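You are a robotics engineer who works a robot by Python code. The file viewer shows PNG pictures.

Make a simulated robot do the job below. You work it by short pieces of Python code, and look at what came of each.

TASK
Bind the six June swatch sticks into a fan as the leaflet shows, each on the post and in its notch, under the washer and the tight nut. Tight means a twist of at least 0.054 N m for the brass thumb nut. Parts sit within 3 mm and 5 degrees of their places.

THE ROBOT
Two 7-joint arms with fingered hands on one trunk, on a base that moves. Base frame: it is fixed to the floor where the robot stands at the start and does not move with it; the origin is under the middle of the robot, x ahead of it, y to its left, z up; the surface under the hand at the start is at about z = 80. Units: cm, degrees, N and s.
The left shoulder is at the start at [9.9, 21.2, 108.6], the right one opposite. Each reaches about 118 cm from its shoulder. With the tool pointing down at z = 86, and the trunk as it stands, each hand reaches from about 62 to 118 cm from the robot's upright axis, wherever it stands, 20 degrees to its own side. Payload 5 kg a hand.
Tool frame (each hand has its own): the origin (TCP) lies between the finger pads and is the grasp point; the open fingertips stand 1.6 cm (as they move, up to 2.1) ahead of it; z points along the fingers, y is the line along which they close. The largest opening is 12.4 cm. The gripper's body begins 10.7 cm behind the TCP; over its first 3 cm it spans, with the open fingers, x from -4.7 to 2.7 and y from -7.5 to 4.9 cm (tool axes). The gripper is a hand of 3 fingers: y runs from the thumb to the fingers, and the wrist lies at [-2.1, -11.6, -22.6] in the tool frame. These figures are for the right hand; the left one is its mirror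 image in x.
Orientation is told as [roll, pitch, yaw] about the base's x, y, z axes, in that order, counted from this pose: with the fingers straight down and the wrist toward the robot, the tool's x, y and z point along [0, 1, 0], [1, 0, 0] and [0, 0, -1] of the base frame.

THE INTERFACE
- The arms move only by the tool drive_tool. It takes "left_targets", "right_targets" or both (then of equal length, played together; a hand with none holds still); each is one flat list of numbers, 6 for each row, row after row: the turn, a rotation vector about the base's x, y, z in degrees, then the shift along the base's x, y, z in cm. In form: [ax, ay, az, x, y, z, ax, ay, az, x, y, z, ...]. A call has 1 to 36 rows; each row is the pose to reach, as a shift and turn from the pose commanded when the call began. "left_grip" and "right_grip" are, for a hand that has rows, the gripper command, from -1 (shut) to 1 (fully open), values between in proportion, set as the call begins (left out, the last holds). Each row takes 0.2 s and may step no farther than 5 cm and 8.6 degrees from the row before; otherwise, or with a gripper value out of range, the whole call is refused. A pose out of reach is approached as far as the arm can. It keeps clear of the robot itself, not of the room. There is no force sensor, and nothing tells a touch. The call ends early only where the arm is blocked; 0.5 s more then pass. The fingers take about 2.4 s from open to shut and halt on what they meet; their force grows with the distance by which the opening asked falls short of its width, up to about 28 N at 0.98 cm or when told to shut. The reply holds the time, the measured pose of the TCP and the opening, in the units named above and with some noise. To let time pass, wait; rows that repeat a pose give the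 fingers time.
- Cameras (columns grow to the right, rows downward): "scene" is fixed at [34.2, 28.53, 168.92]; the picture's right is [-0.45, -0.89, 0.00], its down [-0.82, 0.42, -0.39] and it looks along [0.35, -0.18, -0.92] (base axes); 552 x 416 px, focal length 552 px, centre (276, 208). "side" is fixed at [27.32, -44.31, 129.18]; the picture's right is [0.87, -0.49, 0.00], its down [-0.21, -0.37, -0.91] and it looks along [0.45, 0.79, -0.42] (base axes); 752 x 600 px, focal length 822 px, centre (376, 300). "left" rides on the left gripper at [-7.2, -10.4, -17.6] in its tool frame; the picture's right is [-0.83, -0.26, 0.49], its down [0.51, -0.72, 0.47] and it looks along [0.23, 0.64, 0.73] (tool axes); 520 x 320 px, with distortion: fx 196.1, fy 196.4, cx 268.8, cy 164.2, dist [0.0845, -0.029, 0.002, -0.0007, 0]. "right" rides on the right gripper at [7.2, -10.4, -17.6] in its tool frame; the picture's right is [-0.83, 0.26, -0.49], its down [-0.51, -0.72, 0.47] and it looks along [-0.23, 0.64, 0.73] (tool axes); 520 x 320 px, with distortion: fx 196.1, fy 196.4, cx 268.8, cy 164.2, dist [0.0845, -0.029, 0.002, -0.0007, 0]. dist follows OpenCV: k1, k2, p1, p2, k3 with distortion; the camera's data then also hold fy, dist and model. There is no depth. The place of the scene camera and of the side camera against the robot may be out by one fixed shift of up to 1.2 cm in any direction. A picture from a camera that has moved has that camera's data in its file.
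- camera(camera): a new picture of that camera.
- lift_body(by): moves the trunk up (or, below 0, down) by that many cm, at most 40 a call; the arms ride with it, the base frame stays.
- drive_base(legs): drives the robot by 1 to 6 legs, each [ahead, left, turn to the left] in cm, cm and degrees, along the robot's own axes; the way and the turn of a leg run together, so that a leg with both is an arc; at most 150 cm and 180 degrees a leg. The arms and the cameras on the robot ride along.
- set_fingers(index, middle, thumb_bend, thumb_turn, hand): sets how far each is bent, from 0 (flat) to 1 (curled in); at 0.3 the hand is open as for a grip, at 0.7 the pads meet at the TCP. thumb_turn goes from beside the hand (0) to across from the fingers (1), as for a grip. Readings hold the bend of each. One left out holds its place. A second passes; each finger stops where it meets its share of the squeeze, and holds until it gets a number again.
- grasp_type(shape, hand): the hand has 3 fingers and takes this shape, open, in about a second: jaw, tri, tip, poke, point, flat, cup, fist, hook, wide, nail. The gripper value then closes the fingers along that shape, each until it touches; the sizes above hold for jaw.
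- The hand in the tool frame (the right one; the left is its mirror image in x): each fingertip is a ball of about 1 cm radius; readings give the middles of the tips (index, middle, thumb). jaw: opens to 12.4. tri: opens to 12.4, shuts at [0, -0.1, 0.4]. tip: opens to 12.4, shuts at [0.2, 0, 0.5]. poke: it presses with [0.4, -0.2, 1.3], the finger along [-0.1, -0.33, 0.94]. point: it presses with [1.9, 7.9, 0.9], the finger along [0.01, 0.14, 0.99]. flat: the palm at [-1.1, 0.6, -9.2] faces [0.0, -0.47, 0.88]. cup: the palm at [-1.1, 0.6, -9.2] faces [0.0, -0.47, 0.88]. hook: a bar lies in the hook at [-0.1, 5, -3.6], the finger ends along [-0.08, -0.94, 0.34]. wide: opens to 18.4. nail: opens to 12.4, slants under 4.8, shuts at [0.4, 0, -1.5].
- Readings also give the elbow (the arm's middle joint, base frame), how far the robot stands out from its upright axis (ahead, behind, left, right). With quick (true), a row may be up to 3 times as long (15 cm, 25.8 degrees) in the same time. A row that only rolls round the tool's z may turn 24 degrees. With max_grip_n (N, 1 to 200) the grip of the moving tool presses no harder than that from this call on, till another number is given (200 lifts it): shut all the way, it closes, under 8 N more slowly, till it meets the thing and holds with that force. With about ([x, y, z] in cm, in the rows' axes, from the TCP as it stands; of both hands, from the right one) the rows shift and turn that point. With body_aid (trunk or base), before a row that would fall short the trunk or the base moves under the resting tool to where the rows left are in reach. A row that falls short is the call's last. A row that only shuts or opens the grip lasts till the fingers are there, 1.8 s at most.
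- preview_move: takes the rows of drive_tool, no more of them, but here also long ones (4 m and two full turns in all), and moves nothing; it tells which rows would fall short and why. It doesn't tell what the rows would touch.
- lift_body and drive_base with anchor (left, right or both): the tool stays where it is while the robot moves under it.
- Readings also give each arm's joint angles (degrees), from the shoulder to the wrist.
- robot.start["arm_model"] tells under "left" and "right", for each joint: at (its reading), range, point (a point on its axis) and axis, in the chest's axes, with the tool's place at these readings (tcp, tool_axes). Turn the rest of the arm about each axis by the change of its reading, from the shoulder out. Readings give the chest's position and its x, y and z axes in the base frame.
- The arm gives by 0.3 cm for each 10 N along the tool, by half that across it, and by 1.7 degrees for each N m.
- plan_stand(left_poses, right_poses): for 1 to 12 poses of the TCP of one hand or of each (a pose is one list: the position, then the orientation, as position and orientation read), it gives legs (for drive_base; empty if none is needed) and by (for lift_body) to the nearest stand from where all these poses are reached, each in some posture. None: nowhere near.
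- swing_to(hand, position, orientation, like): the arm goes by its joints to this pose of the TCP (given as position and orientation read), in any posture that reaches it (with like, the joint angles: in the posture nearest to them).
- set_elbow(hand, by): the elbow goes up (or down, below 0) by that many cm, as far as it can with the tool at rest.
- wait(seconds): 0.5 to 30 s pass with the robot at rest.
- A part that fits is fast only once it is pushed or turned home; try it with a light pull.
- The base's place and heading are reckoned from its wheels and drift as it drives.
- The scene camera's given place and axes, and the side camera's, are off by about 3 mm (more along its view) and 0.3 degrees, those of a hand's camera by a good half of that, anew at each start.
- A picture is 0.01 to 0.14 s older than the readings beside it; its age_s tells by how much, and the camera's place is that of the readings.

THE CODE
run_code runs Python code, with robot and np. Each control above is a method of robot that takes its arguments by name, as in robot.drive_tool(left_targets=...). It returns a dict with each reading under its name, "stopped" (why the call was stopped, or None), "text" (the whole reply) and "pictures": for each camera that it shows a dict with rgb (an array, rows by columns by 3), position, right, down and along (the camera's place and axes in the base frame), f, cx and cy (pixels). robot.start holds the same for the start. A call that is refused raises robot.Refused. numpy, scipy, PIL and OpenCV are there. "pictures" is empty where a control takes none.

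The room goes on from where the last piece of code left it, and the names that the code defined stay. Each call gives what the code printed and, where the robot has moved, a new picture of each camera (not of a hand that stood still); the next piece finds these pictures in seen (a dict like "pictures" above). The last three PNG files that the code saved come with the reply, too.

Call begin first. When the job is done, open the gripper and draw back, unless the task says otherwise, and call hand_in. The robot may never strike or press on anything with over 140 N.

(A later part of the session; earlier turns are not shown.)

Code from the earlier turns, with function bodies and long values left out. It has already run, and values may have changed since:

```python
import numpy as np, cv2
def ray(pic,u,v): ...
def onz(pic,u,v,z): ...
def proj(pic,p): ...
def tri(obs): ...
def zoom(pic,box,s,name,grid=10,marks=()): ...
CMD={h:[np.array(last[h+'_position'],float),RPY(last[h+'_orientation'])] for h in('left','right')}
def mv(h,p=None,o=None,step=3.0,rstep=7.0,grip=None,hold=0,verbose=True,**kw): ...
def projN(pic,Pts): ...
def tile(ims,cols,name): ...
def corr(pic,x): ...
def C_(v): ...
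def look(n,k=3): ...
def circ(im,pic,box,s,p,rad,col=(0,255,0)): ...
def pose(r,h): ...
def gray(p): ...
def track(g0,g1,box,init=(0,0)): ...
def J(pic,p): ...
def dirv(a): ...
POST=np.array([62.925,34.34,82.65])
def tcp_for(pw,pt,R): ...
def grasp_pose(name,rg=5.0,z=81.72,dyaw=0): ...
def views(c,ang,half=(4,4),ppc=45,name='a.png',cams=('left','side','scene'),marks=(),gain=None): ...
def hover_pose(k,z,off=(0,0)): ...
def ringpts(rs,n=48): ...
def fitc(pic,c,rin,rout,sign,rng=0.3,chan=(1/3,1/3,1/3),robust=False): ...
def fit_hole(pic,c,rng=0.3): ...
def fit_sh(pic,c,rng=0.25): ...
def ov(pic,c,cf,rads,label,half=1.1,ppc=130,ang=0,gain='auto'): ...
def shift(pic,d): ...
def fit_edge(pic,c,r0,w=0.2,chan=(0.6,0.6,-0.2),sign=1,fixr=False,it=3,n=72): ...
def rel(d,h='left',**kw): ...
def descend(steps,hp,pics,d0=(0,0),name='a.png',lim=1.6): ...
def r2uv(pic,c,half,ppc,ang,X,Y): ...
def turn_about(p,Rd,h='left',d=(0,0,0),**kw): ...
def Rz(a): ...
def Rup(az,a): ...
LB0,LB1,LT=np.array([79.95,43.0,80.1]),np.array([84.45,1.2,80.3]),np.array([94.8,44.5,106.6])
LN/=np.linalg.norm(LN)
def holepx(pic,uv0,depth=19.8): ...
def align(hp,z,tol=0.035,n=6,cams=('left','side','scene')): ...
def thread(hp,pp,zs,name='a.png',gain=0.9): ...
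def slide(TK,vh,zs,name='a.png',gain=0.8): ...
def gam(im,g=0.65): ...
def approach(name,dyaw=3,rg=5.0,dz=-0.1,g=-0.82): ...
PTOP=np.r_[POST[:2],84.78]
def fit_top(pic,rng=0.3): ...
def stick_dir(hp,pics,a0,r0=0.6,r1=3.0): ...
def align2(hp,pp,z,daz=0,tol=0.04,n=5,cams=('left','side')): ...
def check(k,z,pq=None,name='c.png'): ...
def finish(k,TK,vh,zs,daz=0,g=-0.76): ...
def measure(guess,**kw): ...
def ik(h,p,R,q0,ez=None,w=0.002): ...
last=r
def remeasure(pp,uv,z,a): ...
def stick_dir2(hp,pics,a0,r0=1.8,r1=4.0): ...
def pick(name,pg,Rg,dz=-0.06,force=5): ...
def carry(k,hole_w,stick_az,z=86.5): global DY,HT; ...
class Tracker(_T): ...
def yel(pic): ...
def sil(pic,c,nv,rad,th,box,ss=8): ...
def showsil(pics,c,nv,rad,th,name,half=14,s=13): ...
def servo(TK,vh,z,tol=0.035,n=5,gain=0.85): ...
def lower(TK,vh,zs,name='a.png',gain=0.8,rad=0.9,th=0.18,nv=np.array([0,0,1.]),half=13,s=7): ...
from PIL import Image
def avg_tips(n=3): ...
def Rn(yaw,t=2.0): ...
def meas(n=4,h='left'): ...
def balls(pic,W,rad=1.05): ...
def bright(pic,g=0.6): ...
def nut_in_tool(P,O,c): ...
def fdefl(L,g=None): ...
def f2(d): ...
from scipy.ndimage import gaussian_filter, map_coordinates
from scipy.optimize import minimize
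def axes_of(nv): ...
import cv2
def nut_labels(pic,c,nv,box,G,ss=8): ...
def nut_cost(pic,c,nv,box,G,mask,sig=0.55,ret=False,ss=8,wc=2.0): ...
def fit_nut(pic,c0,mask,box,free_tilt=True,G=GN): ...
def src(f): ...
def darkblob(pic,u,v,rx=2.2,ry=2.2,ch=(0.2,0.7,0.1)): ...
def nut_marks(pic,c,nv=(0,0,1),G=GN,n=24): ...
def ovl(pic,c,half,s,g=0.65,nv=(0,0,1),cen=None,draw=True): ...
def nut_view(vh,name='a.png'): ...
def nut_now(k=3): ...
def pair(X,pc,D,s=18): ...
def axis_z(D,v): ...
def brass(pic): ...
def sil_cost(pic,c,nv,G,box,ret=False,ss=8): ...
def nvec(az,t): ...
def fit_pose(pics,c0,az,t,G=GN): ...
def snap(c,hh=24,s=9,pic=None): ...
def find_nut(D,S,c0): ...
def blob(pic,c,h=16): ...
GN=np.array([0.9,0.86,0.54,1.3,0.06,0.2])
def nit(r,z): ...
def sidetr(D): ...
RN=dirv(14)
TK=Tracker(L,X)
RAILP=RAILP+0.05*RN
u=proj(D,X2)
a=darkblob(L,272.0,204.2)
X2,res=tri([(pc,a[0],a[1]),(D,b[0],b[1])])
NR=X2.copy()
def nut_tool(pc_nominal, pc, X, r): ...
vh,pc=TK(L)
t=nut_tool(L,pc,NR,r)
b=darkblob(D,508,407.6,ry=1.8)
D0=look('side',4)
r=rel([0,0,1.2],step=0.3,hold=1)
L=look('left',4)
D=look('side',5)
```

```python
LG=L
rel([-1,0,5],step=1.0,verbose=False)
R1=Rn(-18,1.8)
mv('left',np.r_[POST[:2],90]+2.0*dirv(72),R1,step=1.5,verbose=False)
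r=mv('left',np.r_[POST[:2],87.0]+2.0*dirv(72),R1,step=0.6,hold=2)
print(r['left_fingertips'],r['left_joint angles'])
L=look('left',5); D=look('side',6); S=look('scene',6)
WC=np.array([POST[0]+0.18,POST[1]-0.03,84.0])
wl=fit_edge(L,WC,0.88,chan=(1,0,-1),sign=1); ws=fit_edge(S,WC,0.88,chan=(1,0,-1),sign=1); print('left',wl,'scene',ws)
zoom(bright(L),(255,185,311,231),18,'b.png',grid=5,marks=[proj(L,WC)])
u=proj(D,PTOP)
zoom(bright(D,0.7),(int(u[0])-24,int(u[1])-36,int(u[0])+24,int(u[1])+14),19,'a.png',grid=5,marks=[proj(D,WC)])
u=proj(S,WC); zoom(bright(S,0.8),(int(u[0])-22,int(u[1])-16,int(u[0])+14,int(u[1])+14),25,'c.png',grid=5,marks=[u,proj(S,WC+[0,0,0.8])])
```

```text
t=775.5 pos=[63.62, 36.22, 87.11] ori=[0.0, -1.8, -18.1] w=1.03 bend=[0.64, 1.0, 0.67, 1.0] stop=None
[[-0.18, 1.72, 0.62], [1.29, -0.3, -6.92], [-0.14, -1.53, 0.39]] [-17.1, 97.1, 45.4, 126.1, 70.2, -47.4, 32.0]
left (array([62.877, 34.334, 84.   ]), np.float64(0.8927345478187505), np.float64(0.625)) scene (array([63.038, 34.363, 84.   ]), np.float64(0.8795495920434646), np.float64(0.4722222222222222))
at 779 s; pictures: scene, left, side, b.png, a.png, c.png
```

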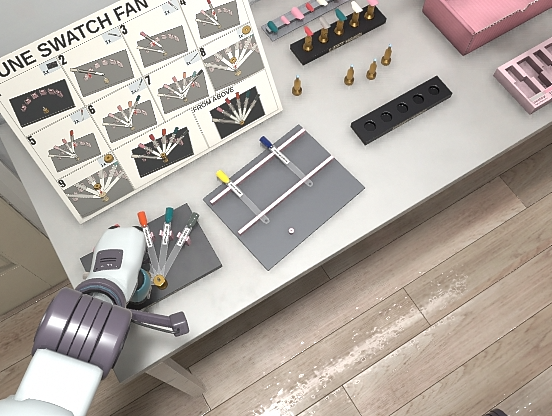

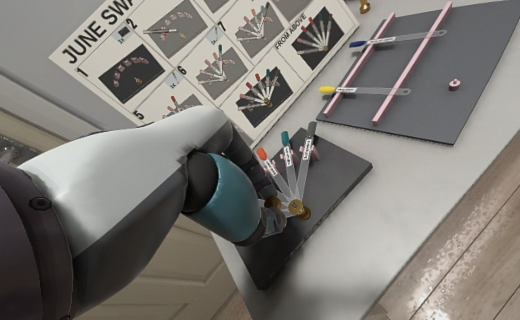

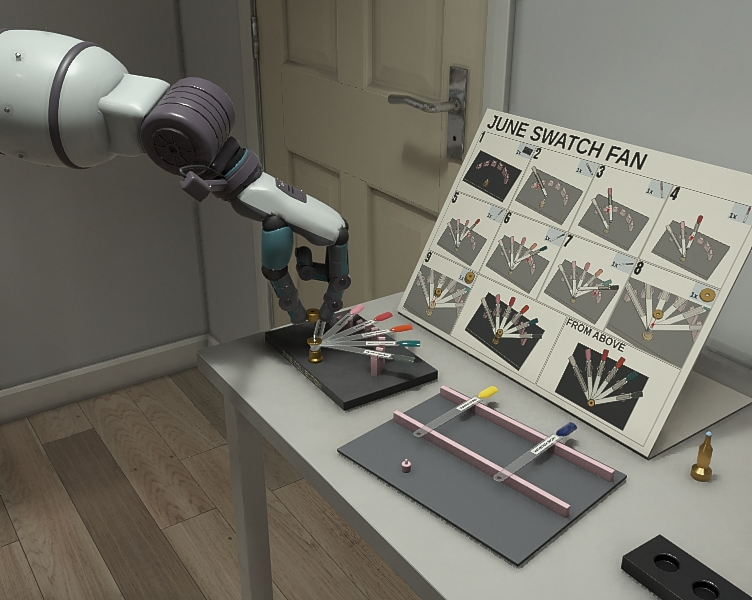

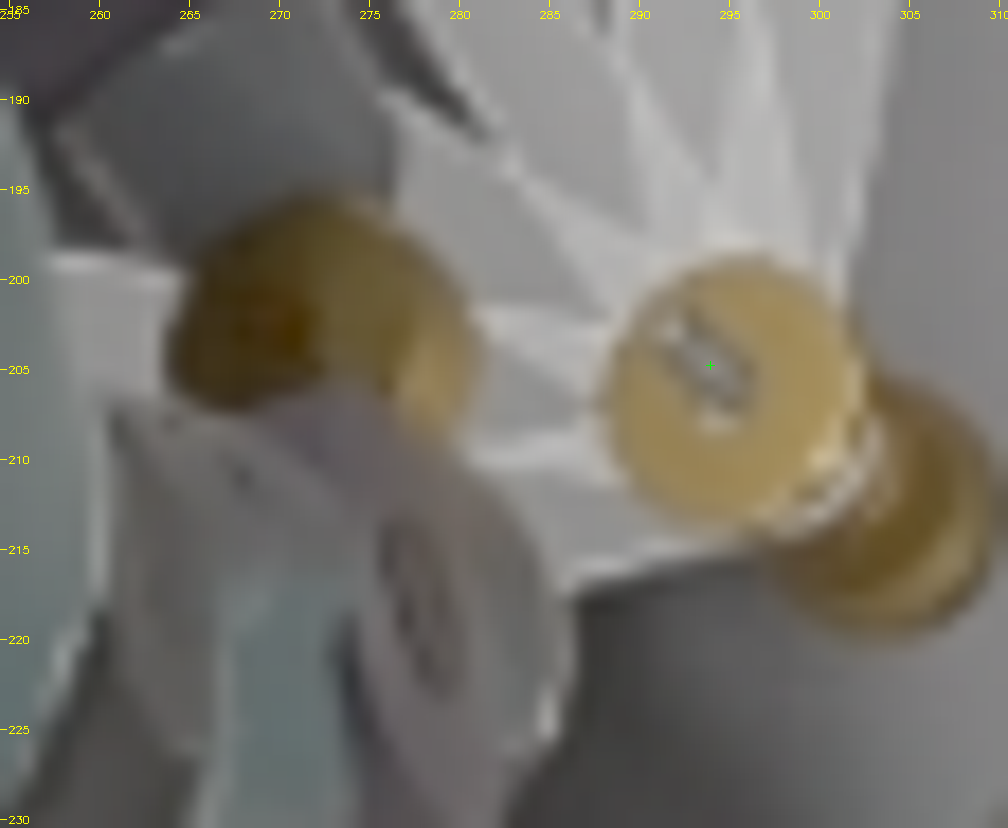

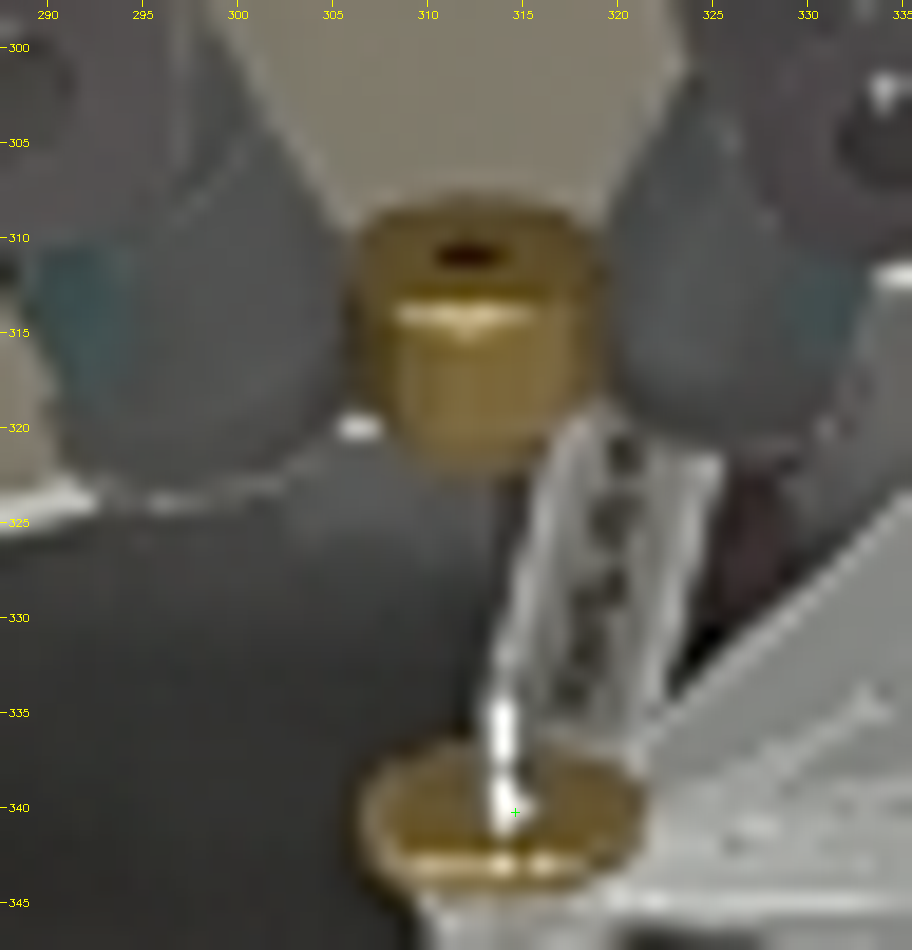

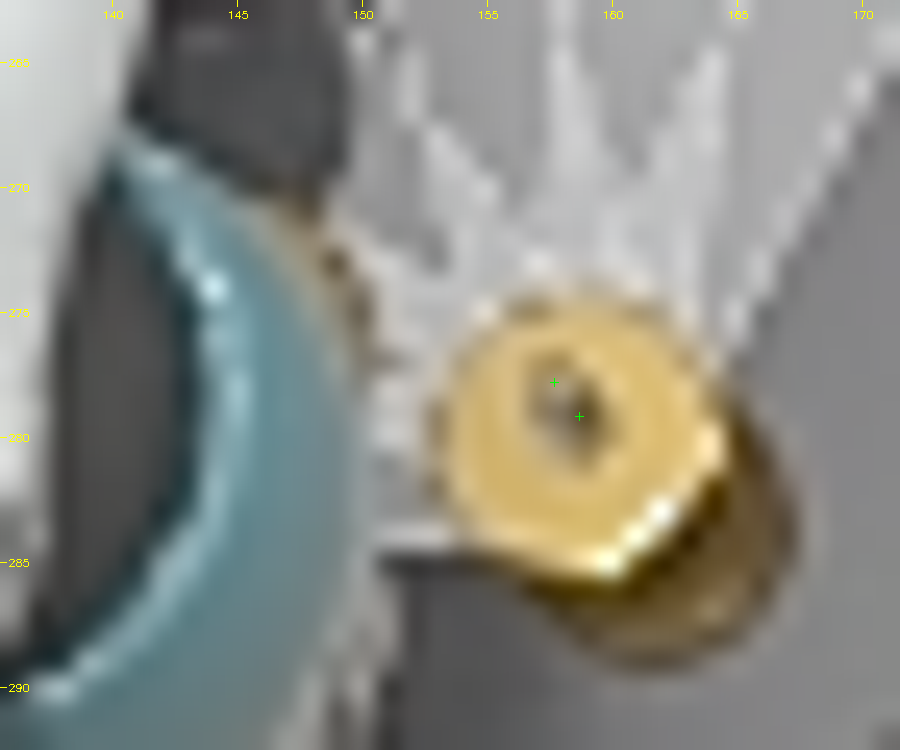

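```python
POST0=POST.copy(); POST=np.array([63.065,34.30,82.65]); PTOP=np.r_[POST[:2],84.78]
print('post u',proj(D,PTOP),proj(D,np.r_[POST[:2],84.04]))
Lc=shift(L,np.r_[POST[:2]+[-0.02,0.01]-wl[0][:2],0])
def nut_left(L,u0=(270.1,202.9)):
    # silhouette fit of the nut in the hand picture, the thumb masked out
    c0=onz(L,*u0,float(L['position'][2]-17.4)); box=(258,190,286,212)
    yy,xx=np.mgrid[box[1]:box[3],box[0]:box[2]]; m=(yy<205)&(xx<282)
    y=np.clip(brass(L)[box[1]:box[3],box[0]:box[2]],0.0,0.16)
    def f(x):
        c=c0+x[0]*np.array(L['right'])+x[1]*np.array(L['down']); lab=nut_labels(L,c,[0,0,1],box,GN,6)
        s=gaussian_filter((lab>0).astype(float),0.8*6).reshape(22,6,28,6).mean((1,3))
        X=np.c_[np.ones(m.sum()),s[m]]; co=np.linalg.lstsq(X,y[m],rcond=None)[0]; return np.sum((X@co-y[m])**2)
    o=minimize(f,[0,0],method='Nelder-Mead',options=dict(maxfev=80,initial_simplex=[[0,0],[0.06,0],[0,0.06]]))
    return proj(L,c0+o.x[0]*np.array(L['right'])+o.x[1]*np.array(L['down']))
a=nut_left(Lc); print('left sil',a,'hole',darkblob(L,269.9,202.9)[:2],'on rail',nut_left(LG),darkblob(LG,270.1,202.9)[:2])
b=darkblob(D,312.1,311,ry=1.8); print(b[:2])
NC,res=tri([(Lc,270.05,202.9),(D,b[0],b[1])]); print(NC,res,nut_in_tool(np.array(r['left_position']),r['left_orientation'],NC))
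tile([ovl(Lc,NC,14,18),ovl(D,NC,14,18)],2,'a.png')
```

```text
post u [314.14  334.528] [314.325 340.047]
left sil [270.518 202.778] hole [270.6  203.55] on rail [270.344 202.789] [270.14 203.41]
[312.18 310.9 ]
[63.612 35.846 87.104] [array([-0.1, -0.1]), array([-0.1,  0.1])] [-0.358  0.109  0.009]
at 779 s; pictures: a.png
```

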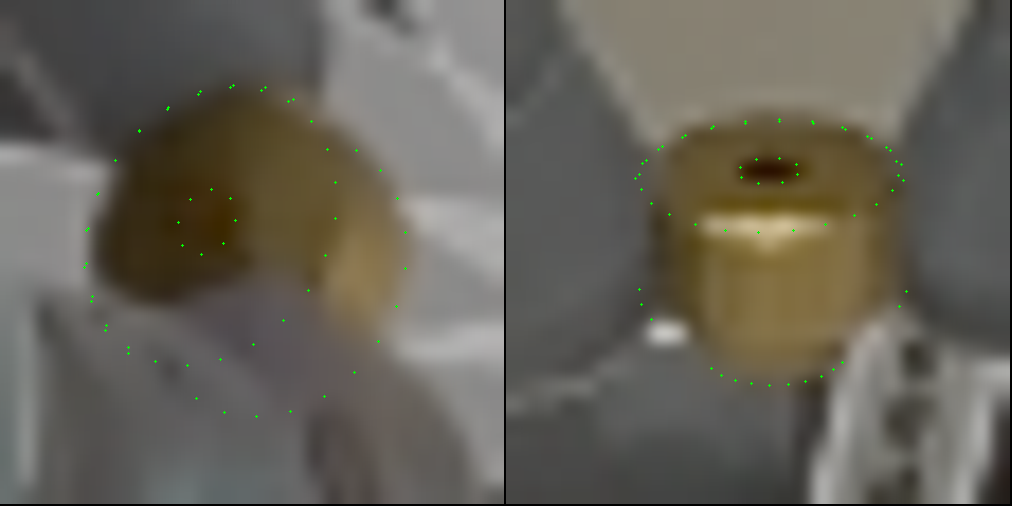

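```python
NC,res=tri([(Lc,270.3,202.85),(D,b[0],b[1])]); print(NC)
im=ovl(S,NC,14,32,g=0.8,cen=(152,277))
t=np.linspace(0,2*np.pi,36)
for q in projN(S,np.r_[POST[:2],84.0]+0.89*np.c_[np.cos(t),np.sin(t),0*t]): cv2.circle(im,(int((q[0]-138+0.5)*32),int((q[1]-263+0.5)*32)),2,(255,0,0),-1)
Image.fromarray(im).save('a.png')
```

```text
[63.594 35.819 87.114]
at 779 s; pictures: a.png
```

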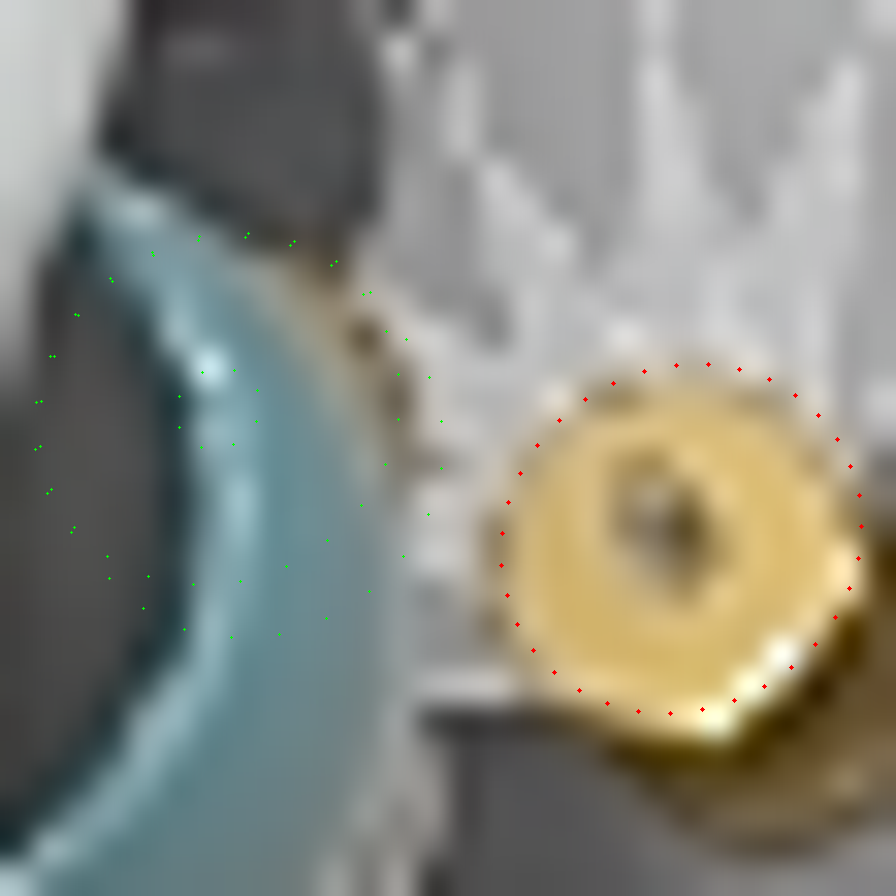

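```python
UL=np.array([270.0,202.95]); NC,res=tri([(Lc,*UL),(D,b[0],b[1])]); print(NC)
TK=Tracker(Lc,NC); LN0=L
def trk(g0,g1,box):
    try: return track(g0,g1,box)
    except Exception: return np.array([np.nan,np.nan])
def nut_now(k=3):
    L=look('left',k); D=look('side',k+1); vh,pc=TK(L)
    dl=trk(gray(LN0),gray(L),(264,210,282,230)); di=trk(gray(LN0),gray(L),(255,178,270,191))
    sh=np.nan_to_num((dl+di)/2); u=proj(D,vh); b=darkblob(D,u[0],u[1],ry=1.8)
    X,res=tri([(pc,*(UL+sh)),(D,b[0],b[1])])
    print('nut',(X-np.r_[POST[:2],0]).round(3),'virtual',(vh-np.r_[POST[:2],0]).round(3),'thumb',dl.round(2),'index',di.round(2),'side',b[:2],'w',last['left_width'])
    return X,vh,pc,D
def pair(X,pc,D,s=18):
    return [ovl(pc,X,14,s,cen=(274,205)),ovl(D,X,14,s,cen=proj(D,np.r_[POST[:2],85.3]))]
X=NC
for i in range(5):
    e=np.r_[POST[:2],86.55]-X
    if i>0 and np.linalg.norm(e[:2])<0.035: break
    rel(e*np.array([1,1,1] if i==0 else [0.7,0.7,0.7]),step=0.3,verbose=False)
    X,vh,pc,D=nut_now()
tile(pair(X,pc,D),2,'a.png'); print(CMD['left'][0],last['left_position'])
```

```text
[63.616 35.854 87.1  ]
nut [ 0.027 -0.057 86.556] virtual [ 0.042 -0.024 86.538] thumb [-0.41 -0.35] index [ 0.58 -0.34] side [314.07 321.31] w 1.03
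nut [ 0.071  0.059 86.532] virtual [ 0.08   0.08  86.532] thumb [-0.29  0.01] index [ 0.55 -0.31] side [314.06 320.96] w 1.03
nut [-0.051  0.002 86.548] virtual [-0.038  0.036 86.532] thumb [-0.48 -0.48] index [ 0.56 -0.33] side [313.21 321.36] w 1.03
nut [-0.042  0.008 86.538] virtual [-0.035  0.036 86.535] thumb [-0.49 -0.35] index [ 0.57 -0.32] side [313.27 321.39] w 1.03
nut [ 0.041 -0.053 86.53 ] virtual [ 0.055 -0.019 86.516] thumb [-0.39 -0.35] index [ 0.57 -0.34] side [314.16 321.47] w 1.03
[62.989 34.68  86.469] [62.91, 34.57, 86.53]
at 791 s; pictures: scene, left, side, a.png
```

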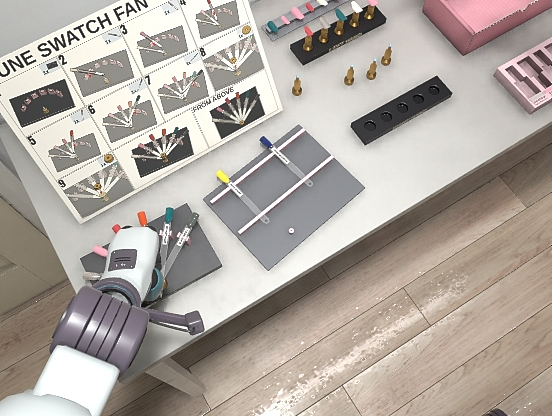

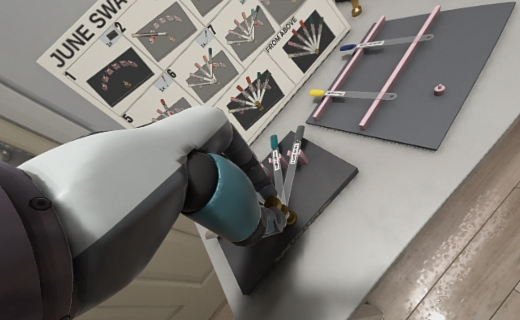

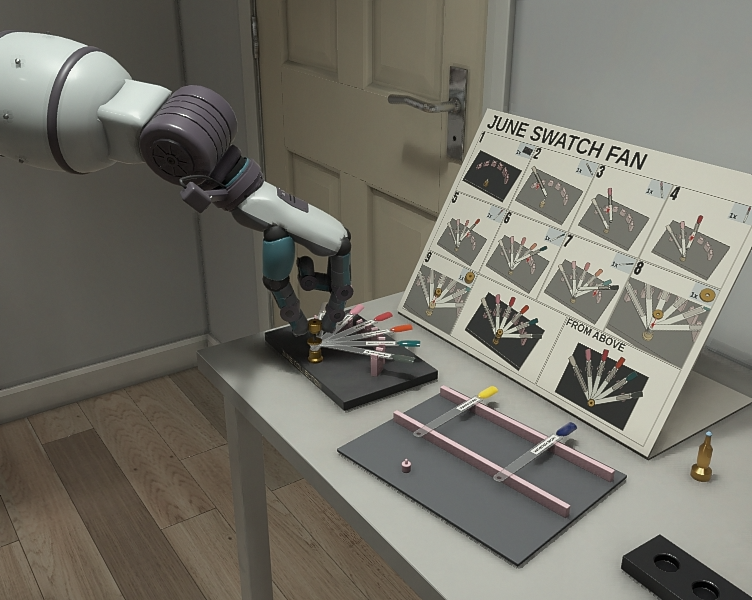

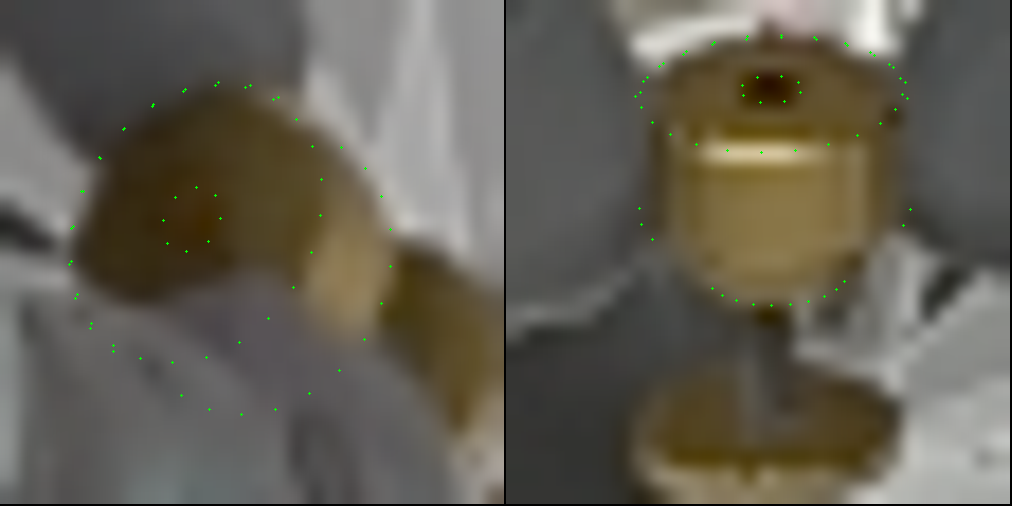

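```python
ims=[[],[]]
for i in range(5):
    e=np.r_[POST[:2],0]-X; e[:2]=np.clip(0.4*e[:2],-0.03,0.03); e[2]=-0.2 if i==0 else -0.12
    rel(e,step=0.1,verbose=False)
    X,vh,pc,D=nut_now(); p=pair(X,pc,D,10); ims[0].append(p[0]); ims[1].append(p[1])
    if X[2]-vh[2]>0.075 or np.linalg.norm((X-vh)[:2])>0.13: break
tile(ims[0]+ims[1],len(ims[0]),'a.png'); print(CMD['left'][0],last['left_position'],last['left_fingertips'])
```

```text
nut [ 0.042 -0.027 86.296] virtual [ 0.039 -0.002 86.311] thumb [-0.39 -0.21] index [ 0.6  -0.32] side [314.15 323.15] w 1.03
nut [-0.048  0.02  86.284] virtual [-0.043  0.039 86.309] thumb [-0.43 -0.08] index [ 0.64 -0.33] side [313.25 323.29] w 1.03
nut [ 0.019 -0.04  86.106] virtual [ 0.04  -0.007 86.075] thumb [-0.6  -1.01] index [0.72 0.34] side [314.07 324.67] w 1.02
nut [ 0.023  0.016 85.874] virtual [-0.033  0.033 85.974] thumb [-0.69 -1.23] index [0.79 0.36] side [313.81 326.37] w 1.02
nut [ 0.016  0.003 85.883] virtual [-0.024  0.033 85.969] thumb [-0.77 -2.14] index [1.01 1.15] side [313.78 326.38] w 0.99
[62.958 34.714 85.789] [62.96, 34.56, 85.91] [[-0.36, 1.4, 0.53], [1.29, -0.3, -6.92], [-0.09, -1.25, 0.19]]
at 805 s; pictures: scene, left, side, a.png
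```

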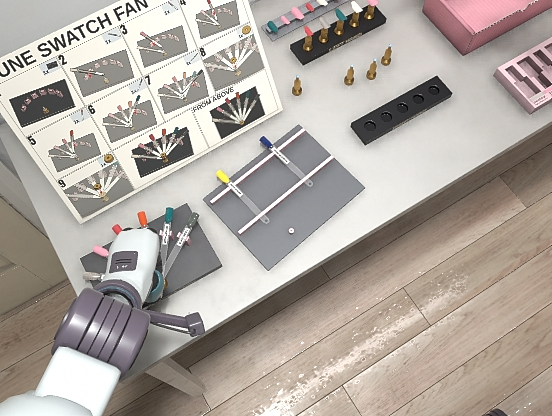

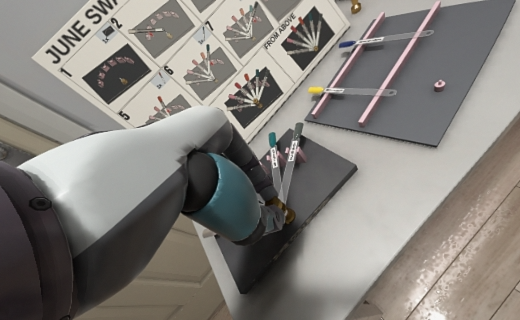

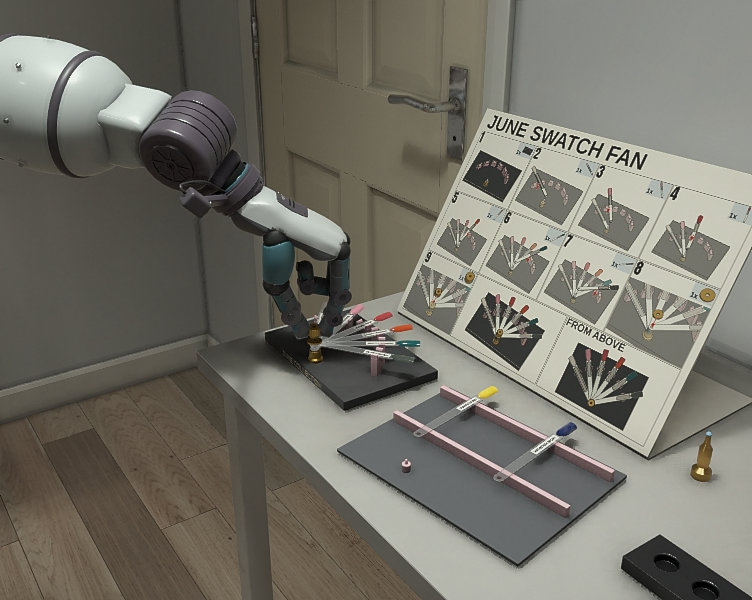

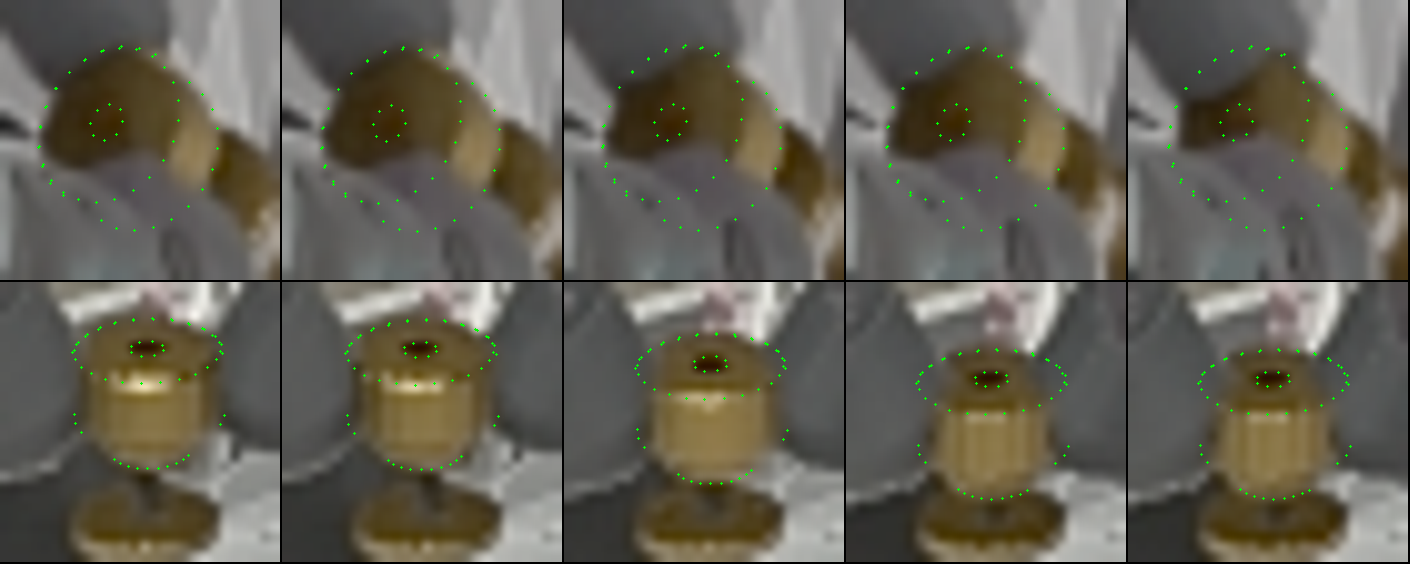

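```python
L=look('left',2); D=look('side',4)
print(trk(gray(LN0),gray(L),(264,210,282,230)),trk(gray(LN0),gray(L),(255,178,270,191)),darkblob(D,313.8,326.4,ry=1.8)[:2])
u=proj(D,PTOP)
zoom(bright(D,0.6),(int(u[0])-25,int(u[1])-24,int(u[0])+25,int(u[1])+20),20,'a.png',grid=5)
zoom(bright(L),(250,180,295,224),20,'b.png',grid=5)
```

```text
[-0.782 -2.182] [1.021 1.115] [313.73 326.21]
at 807 s; pictures: a.png, b.png
```

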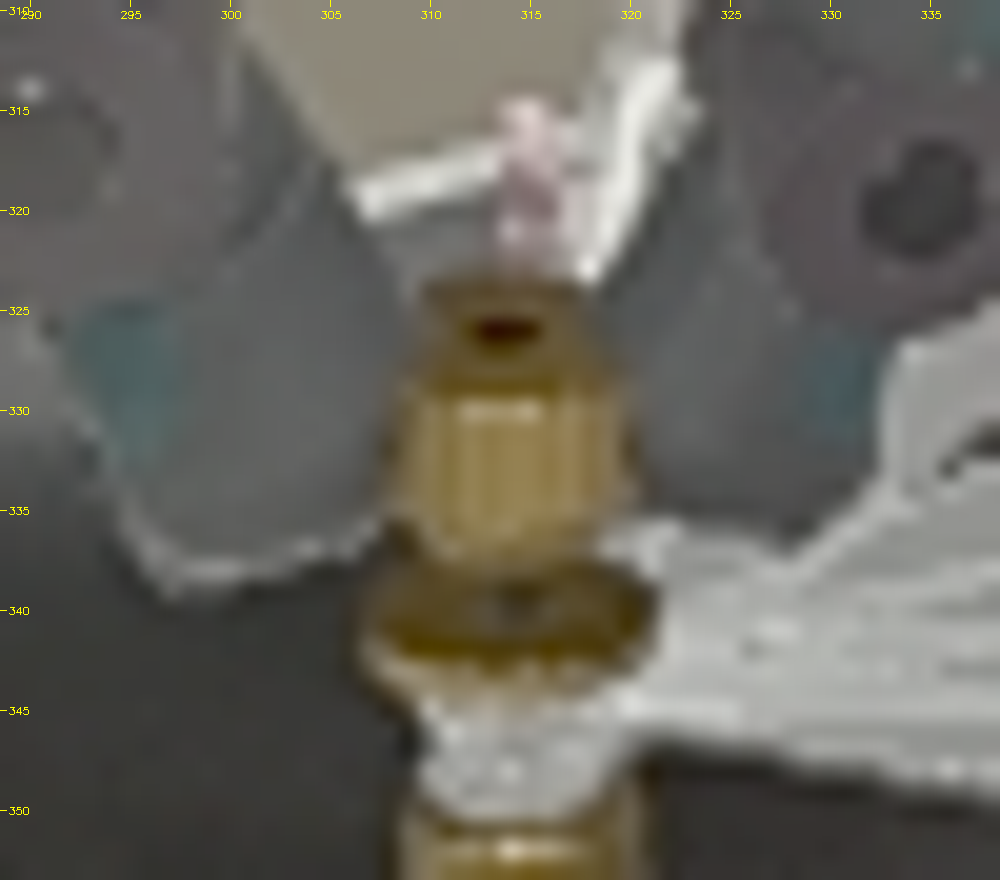

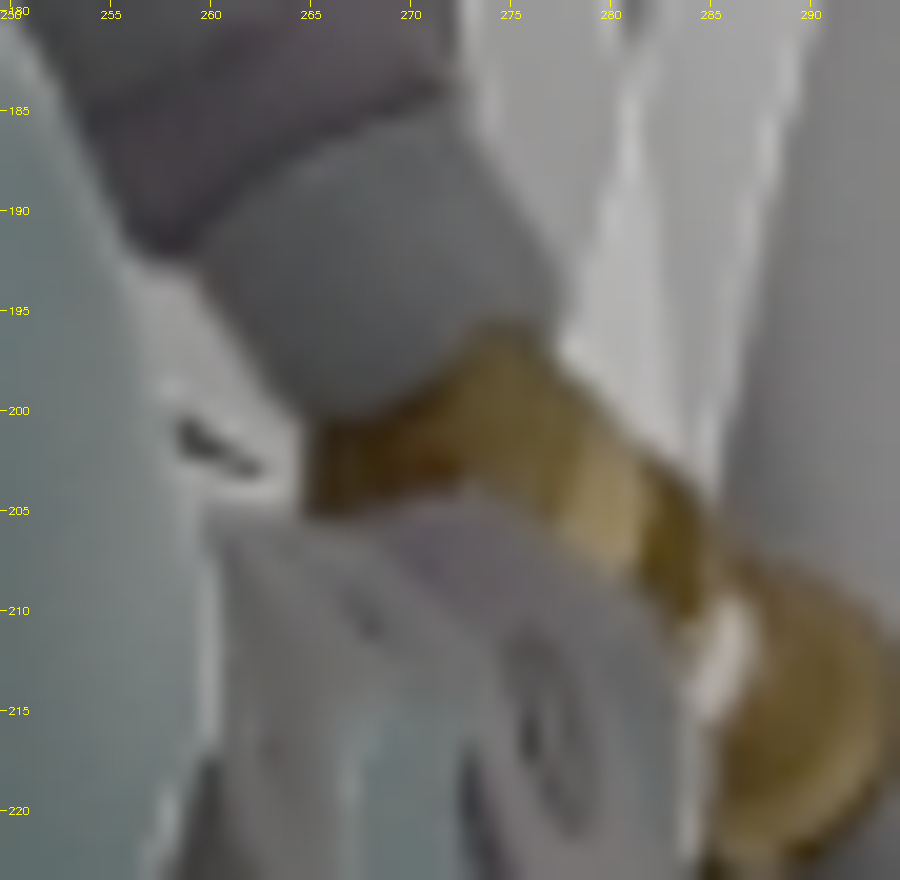

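```python
NTOOL=np.array([-0.19,0.12,0.05])
DJ=D; SJ=look('scene',3)
def jig_shift(D):
    return np.r_[trk(gray(DJ),gray(D),(330,388,362,412)),trk(gray(DJ),gray(D),(418,362,444,388)),trk(gray(DJ),gray(D),(262,326,284,350))].round(2)
def turn(a,dz=0,rstep=3,**kw):
    pv=CMD['left'][0]+CMD['left'][1]@NTOOL
    return turn_about(pv,Rz(a),d=(0,0,dz),rstep=rstep,verbose=False,**kw)
def status(r,k=3,s=10,pr=True):
    L=look('left',2); D=look('side',k)
    nt=nut_in_tool(np.array(r['left_position']),r['left_orientation'],np.r_[POST[:2],85.88])
    if pr: print('yaw',r['left_orientation'][2],'z',r['left_position'][2],'post in tool',nt.round(2),'tips',r['left_fingertips'][0],r['left_fingertips'][2],'jig',jig_shift(D))
    return L,D,[zoom(bright(L),(252,184,292,224),s,None,grid=0),zoom(bright(D,0.6),(294,314,334,354),s,None,grid=0)]
a=[];b=[]
for i in range(2):
    r=turn(-15); L,D,im=status(r); a.append(im[0]); b.append(im[1]); print(darkblob(D,313.8,326.4,ry=1.8)[:2])
tile(a+b,2,'a.png')
```

```text
yaw -33.1 z 85.84 post in tool [-0.15  0.21 -0.03] tips [-0.15, 1.64, 0.45] [0.04, -1.46, 0.34] jig [-0.02 -0.05 -0.03  0.02 -0.44 -0.77]
[314.03 327.5 ]
yaw -47.9 z 85.83 post in tool [-0.21  0.05 -0.05] tips [-0.15, 1.64, 0.45] [0.04, -1.46, 0.34] jig [-0.03 -0.05 -0.03 -0.01  0.96 -2.69]
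[314.08 327.53]
at 815 s; pictures: scene, left, side, a.png
```

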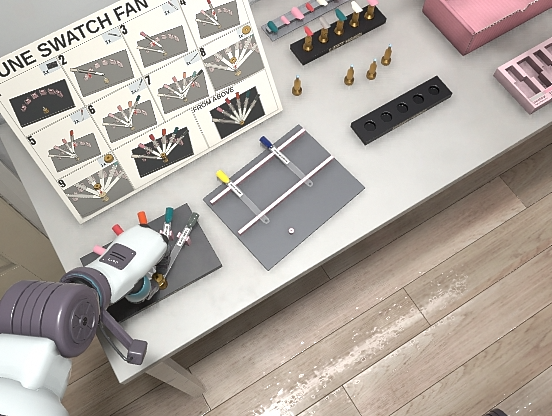

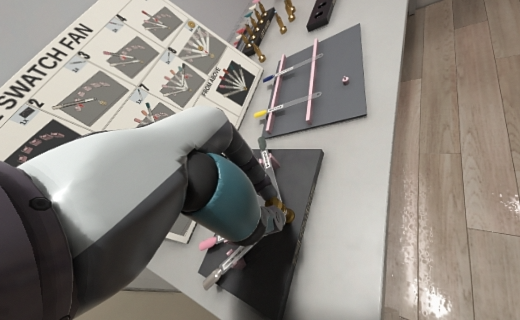

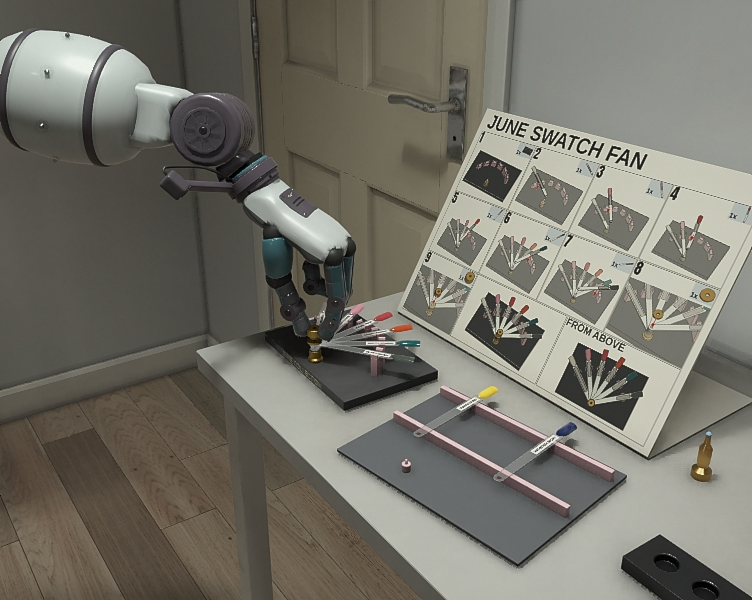

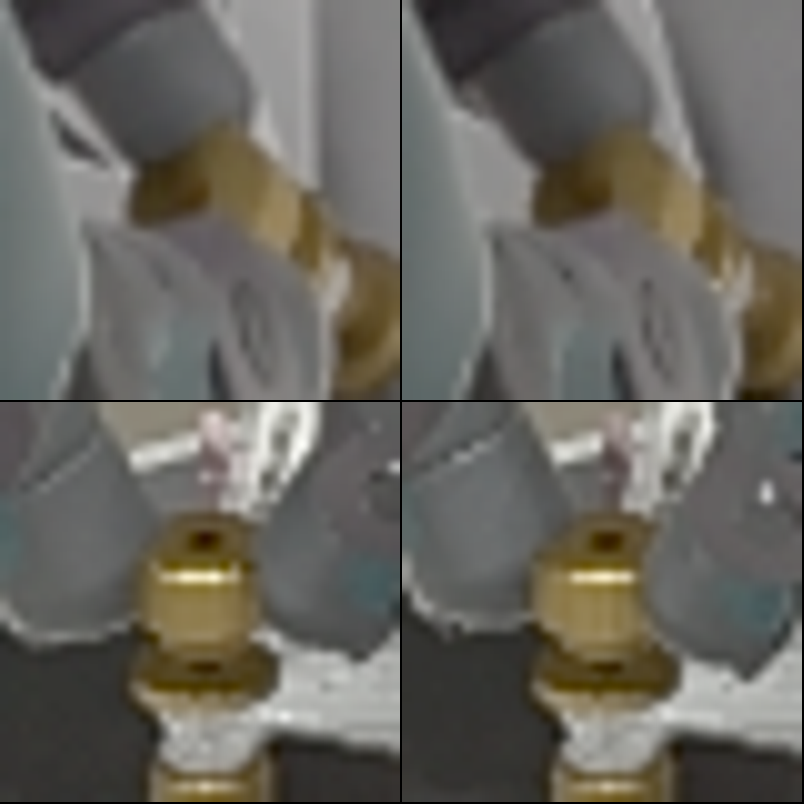

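```python
def hole_z(D,z0):
    u=proj(D,np.r_[POST[:2],z0]); b=darkblob(D,u[0],u[1],ry=1.8); return round(axis_z(D,b[1]),3),round(b[0]-u[0],2)
a=[];b=[]; zt=85.73
for i in range(3):
    r=turn(-4,dz=-0.1,rstep=2); L,D,im=status(r,k=4); a.append(im[0]); b.append(im[1]); z,du=hole_z(D,zt-0.04); print('  nut top',z,du,'cmd z',CMD['left'][0][2].round(2))
    if i>0 and z>zt-0.03: zt=z; break
    zt=z
tile(a+b,len(a),'a.png')
```

```text
yaw -51.8 z 85.8 post in tool [-0.23  0.05 -0.08] tips [-0.15, 1.64, 0.45] [0.04, -1.46, 0.34] jig [-0.02 -0.06 -0.03  0.    9.38 -4.42]
  nut top 85.716 0.17 cmd z 85.69
yaw -56.0 z 85.77 post in tool [-0.    0.19 -0.1 ] tips [-0.15, 1.64, 0.45] [0.04, -1.46, 0.34] jig [ 0.03 -0.06 -0.06 -0.01 10.14 -4.74]
  nut top 85.718 0.23 cmd z 85.59
at 821 s; pictures: scene, left, side, a.png
```

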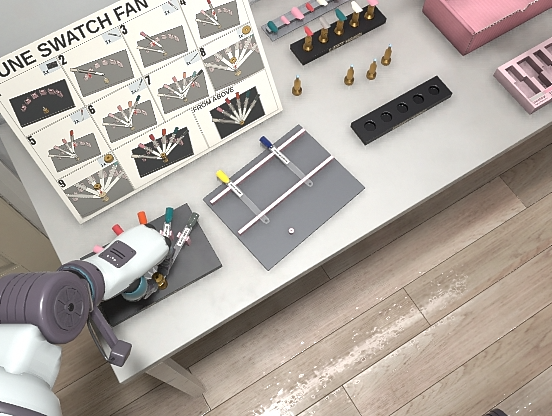

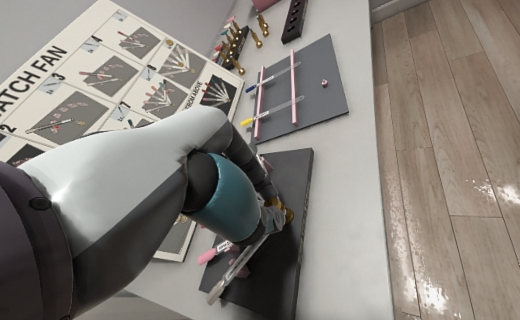

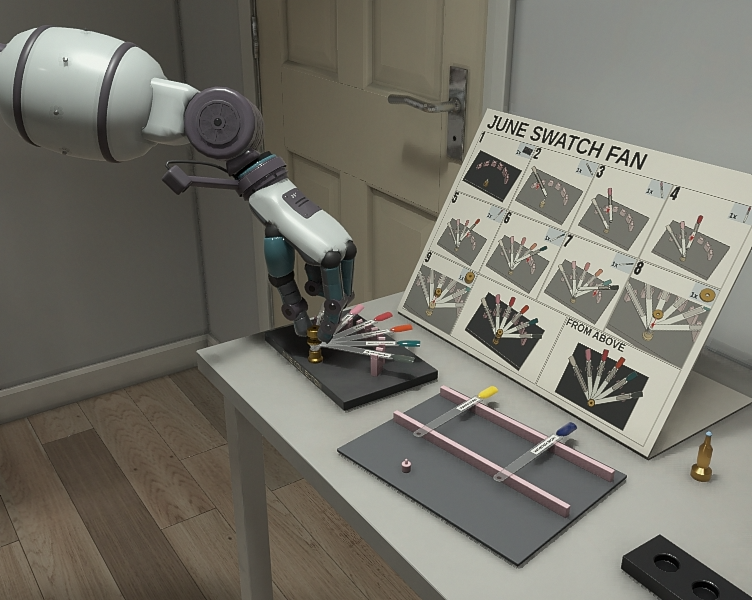

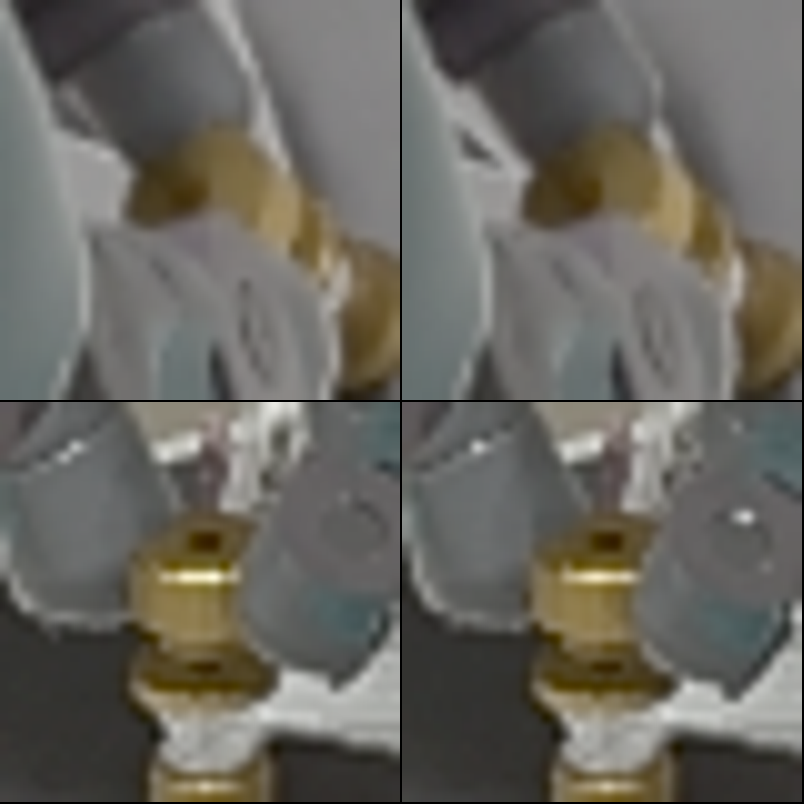

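```python
def jig_shift(D):
    return np.r_[trk(gray(DJ),gray(D),(330,388,362,412)),trk(gray(DJ),gray(D),(418,362,444,388))].round(2)
a=[];b=[]
for i in range(4):
    r=turn(-20,dz=0.05 if i==0 else 0,rstep=3); L,D,im=status(r,k=2,s=8); a.append(im[0]); b.append(im[1])
    if np.nanmax(np.abs(jig_shift(D)))>1.0: break
tile(a+b,len(a),'a.png'); print(r['left_joint angles'])
```

```text
yaw -76.0 z 85.69 post in tool [-0.14  0.09 -0.19] tips [-0.15, 1.64, 0.45] [0.04, -1.46, 0.34] jig [ 0.02 -0.04 -0.04  0.01]
yaw -95.8 z 85.72 post in tool [-0.14  0.19 -0.15] tips [-0.15, 1.64, 0.45] [0.04, -1.46, 0.34] jig [ 0.03 -0.05 -0.04  0.02]
yaw -115.8 z 85.71 post in tool [-0.09  0.09 -0.17] tips [-0.15, 1.64, 0.45] [0.04, -1.46, 0.34] jig [ 0.03 -0.06 -0.05  0.  ]
yaw -135.8 z 85.74 post in tool [-0.09  0.26 -0.13] tips [-0.15, 1.64, 0.45] [0.04, -1.46, 0.34] jig [-0.02 -0.05 -0.04  0.01]
[-35.8, 120.8, 57.6, 94.8, 136.7, -86.4, -110.9]
at 834 s; pictures: scene, left, side, a.png
```

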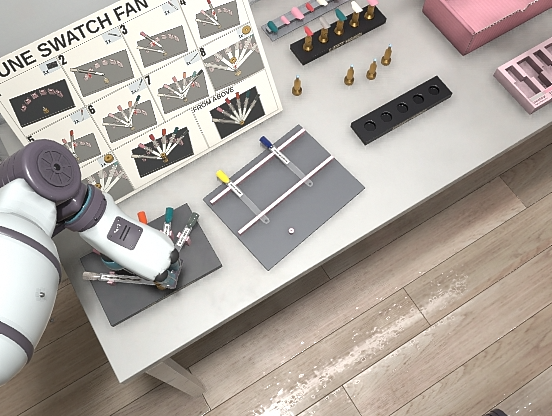

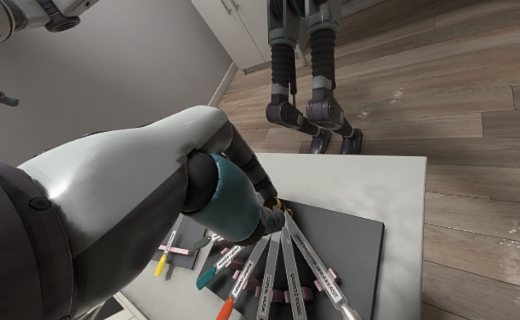

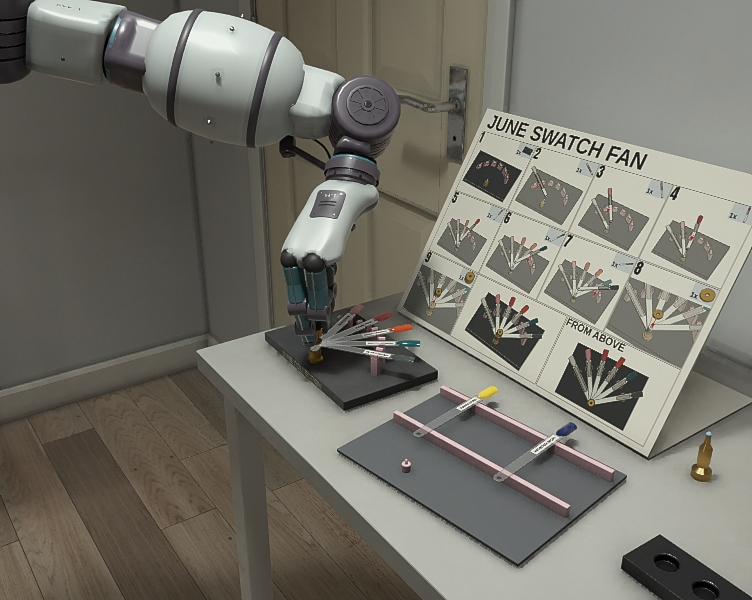

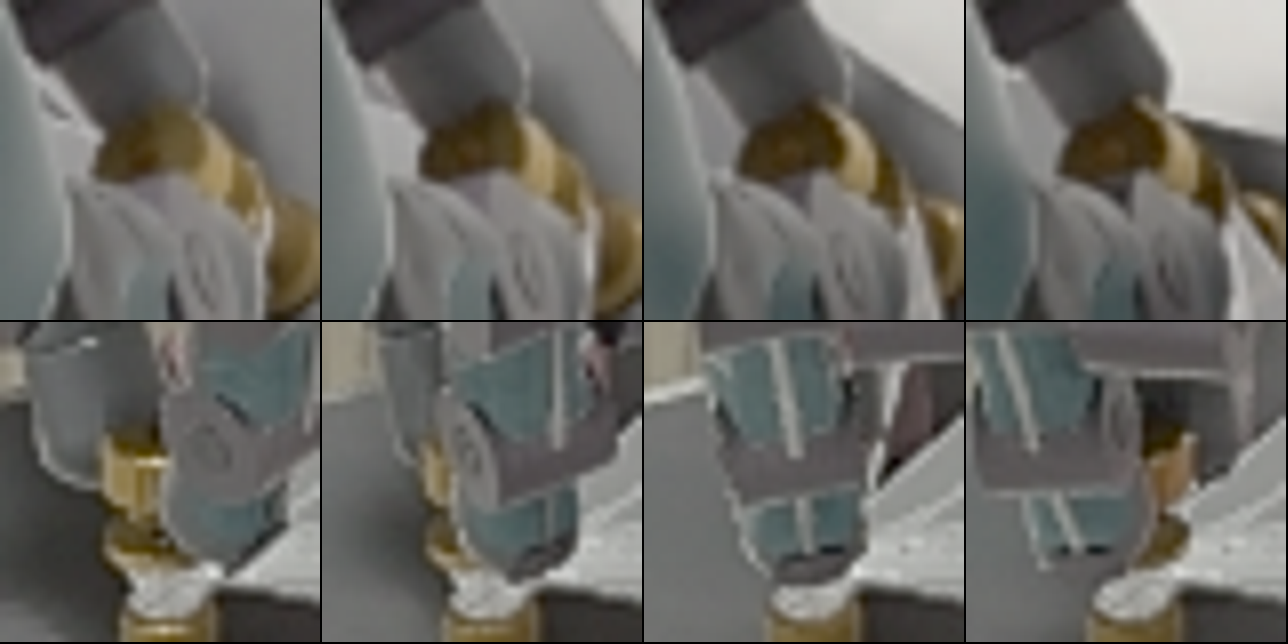

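```python
o,d=ray(D,487,109); print('leaflet top left',o+d*((LB0-o)@LN)/(d@LN))
for i in range(2):
    r=turn(-18); L,D,im=status(r,k=2)
print(r['left_joint angles'],r['left_elbow'])
TURN=154
r=rel([0,0,0],grip=-0.6,hold=4); print(r['left_fingertips'])
r=rel([0,0,0.3],step=0.15,verbose=False)
r=turn(+150,rstep=7,hold=1) if False else turn(+150,rstep=7)
L,D,im=status(r,k=6,s=20); print(hole_z(D,85.65))
tile(im,2,'a.png')
```

```text
leaflet top left [ 94.59   44.764 106.279]
yaw -153.8 z 85.73 post in tool [-0.09  0.22 -0.14] tips [-0.15, 1.64, 0.45] [0.04, -1.46, 0.34] jig [-0.04 -0.07 -0.06 -0.01]
yaw -171.9 z 85.75 post in tool [-0.11 -0.04 -0.13] tips [-0.16, 1.45, 0.46] [-0.01, -1.44, 0.39] jig [-0.04 -0.08 -0.04 -0.04]
[-37.3, 127.7, 59.0, 94.8, 127.3, -100.8, -135.5] [40.03, 57.13, 120.31]
t=843.1 pos=[63.03, 34.2, 85.73] ori=[-0.1, -1.7, -171.9] w=2.38 bend=[0.61, 0.93, 0.62, 1.0] stop=None
[[-0.21, 2.15, 0.61], [1.28, -0.38, -5.72], [0.01, -2.29, 0.32]]
yaw -21.8 z 85.9 post in tool [-0.32  0.15  0.03] tips [-0.21, 2.15, 0.61] [0.01, -2.29, 0.32] jig [-0.04 -0.05 -0.05  0.02]
(85.696, np.float64(0.04))
at 851 s; pictures: scene, left, side, a.png
```

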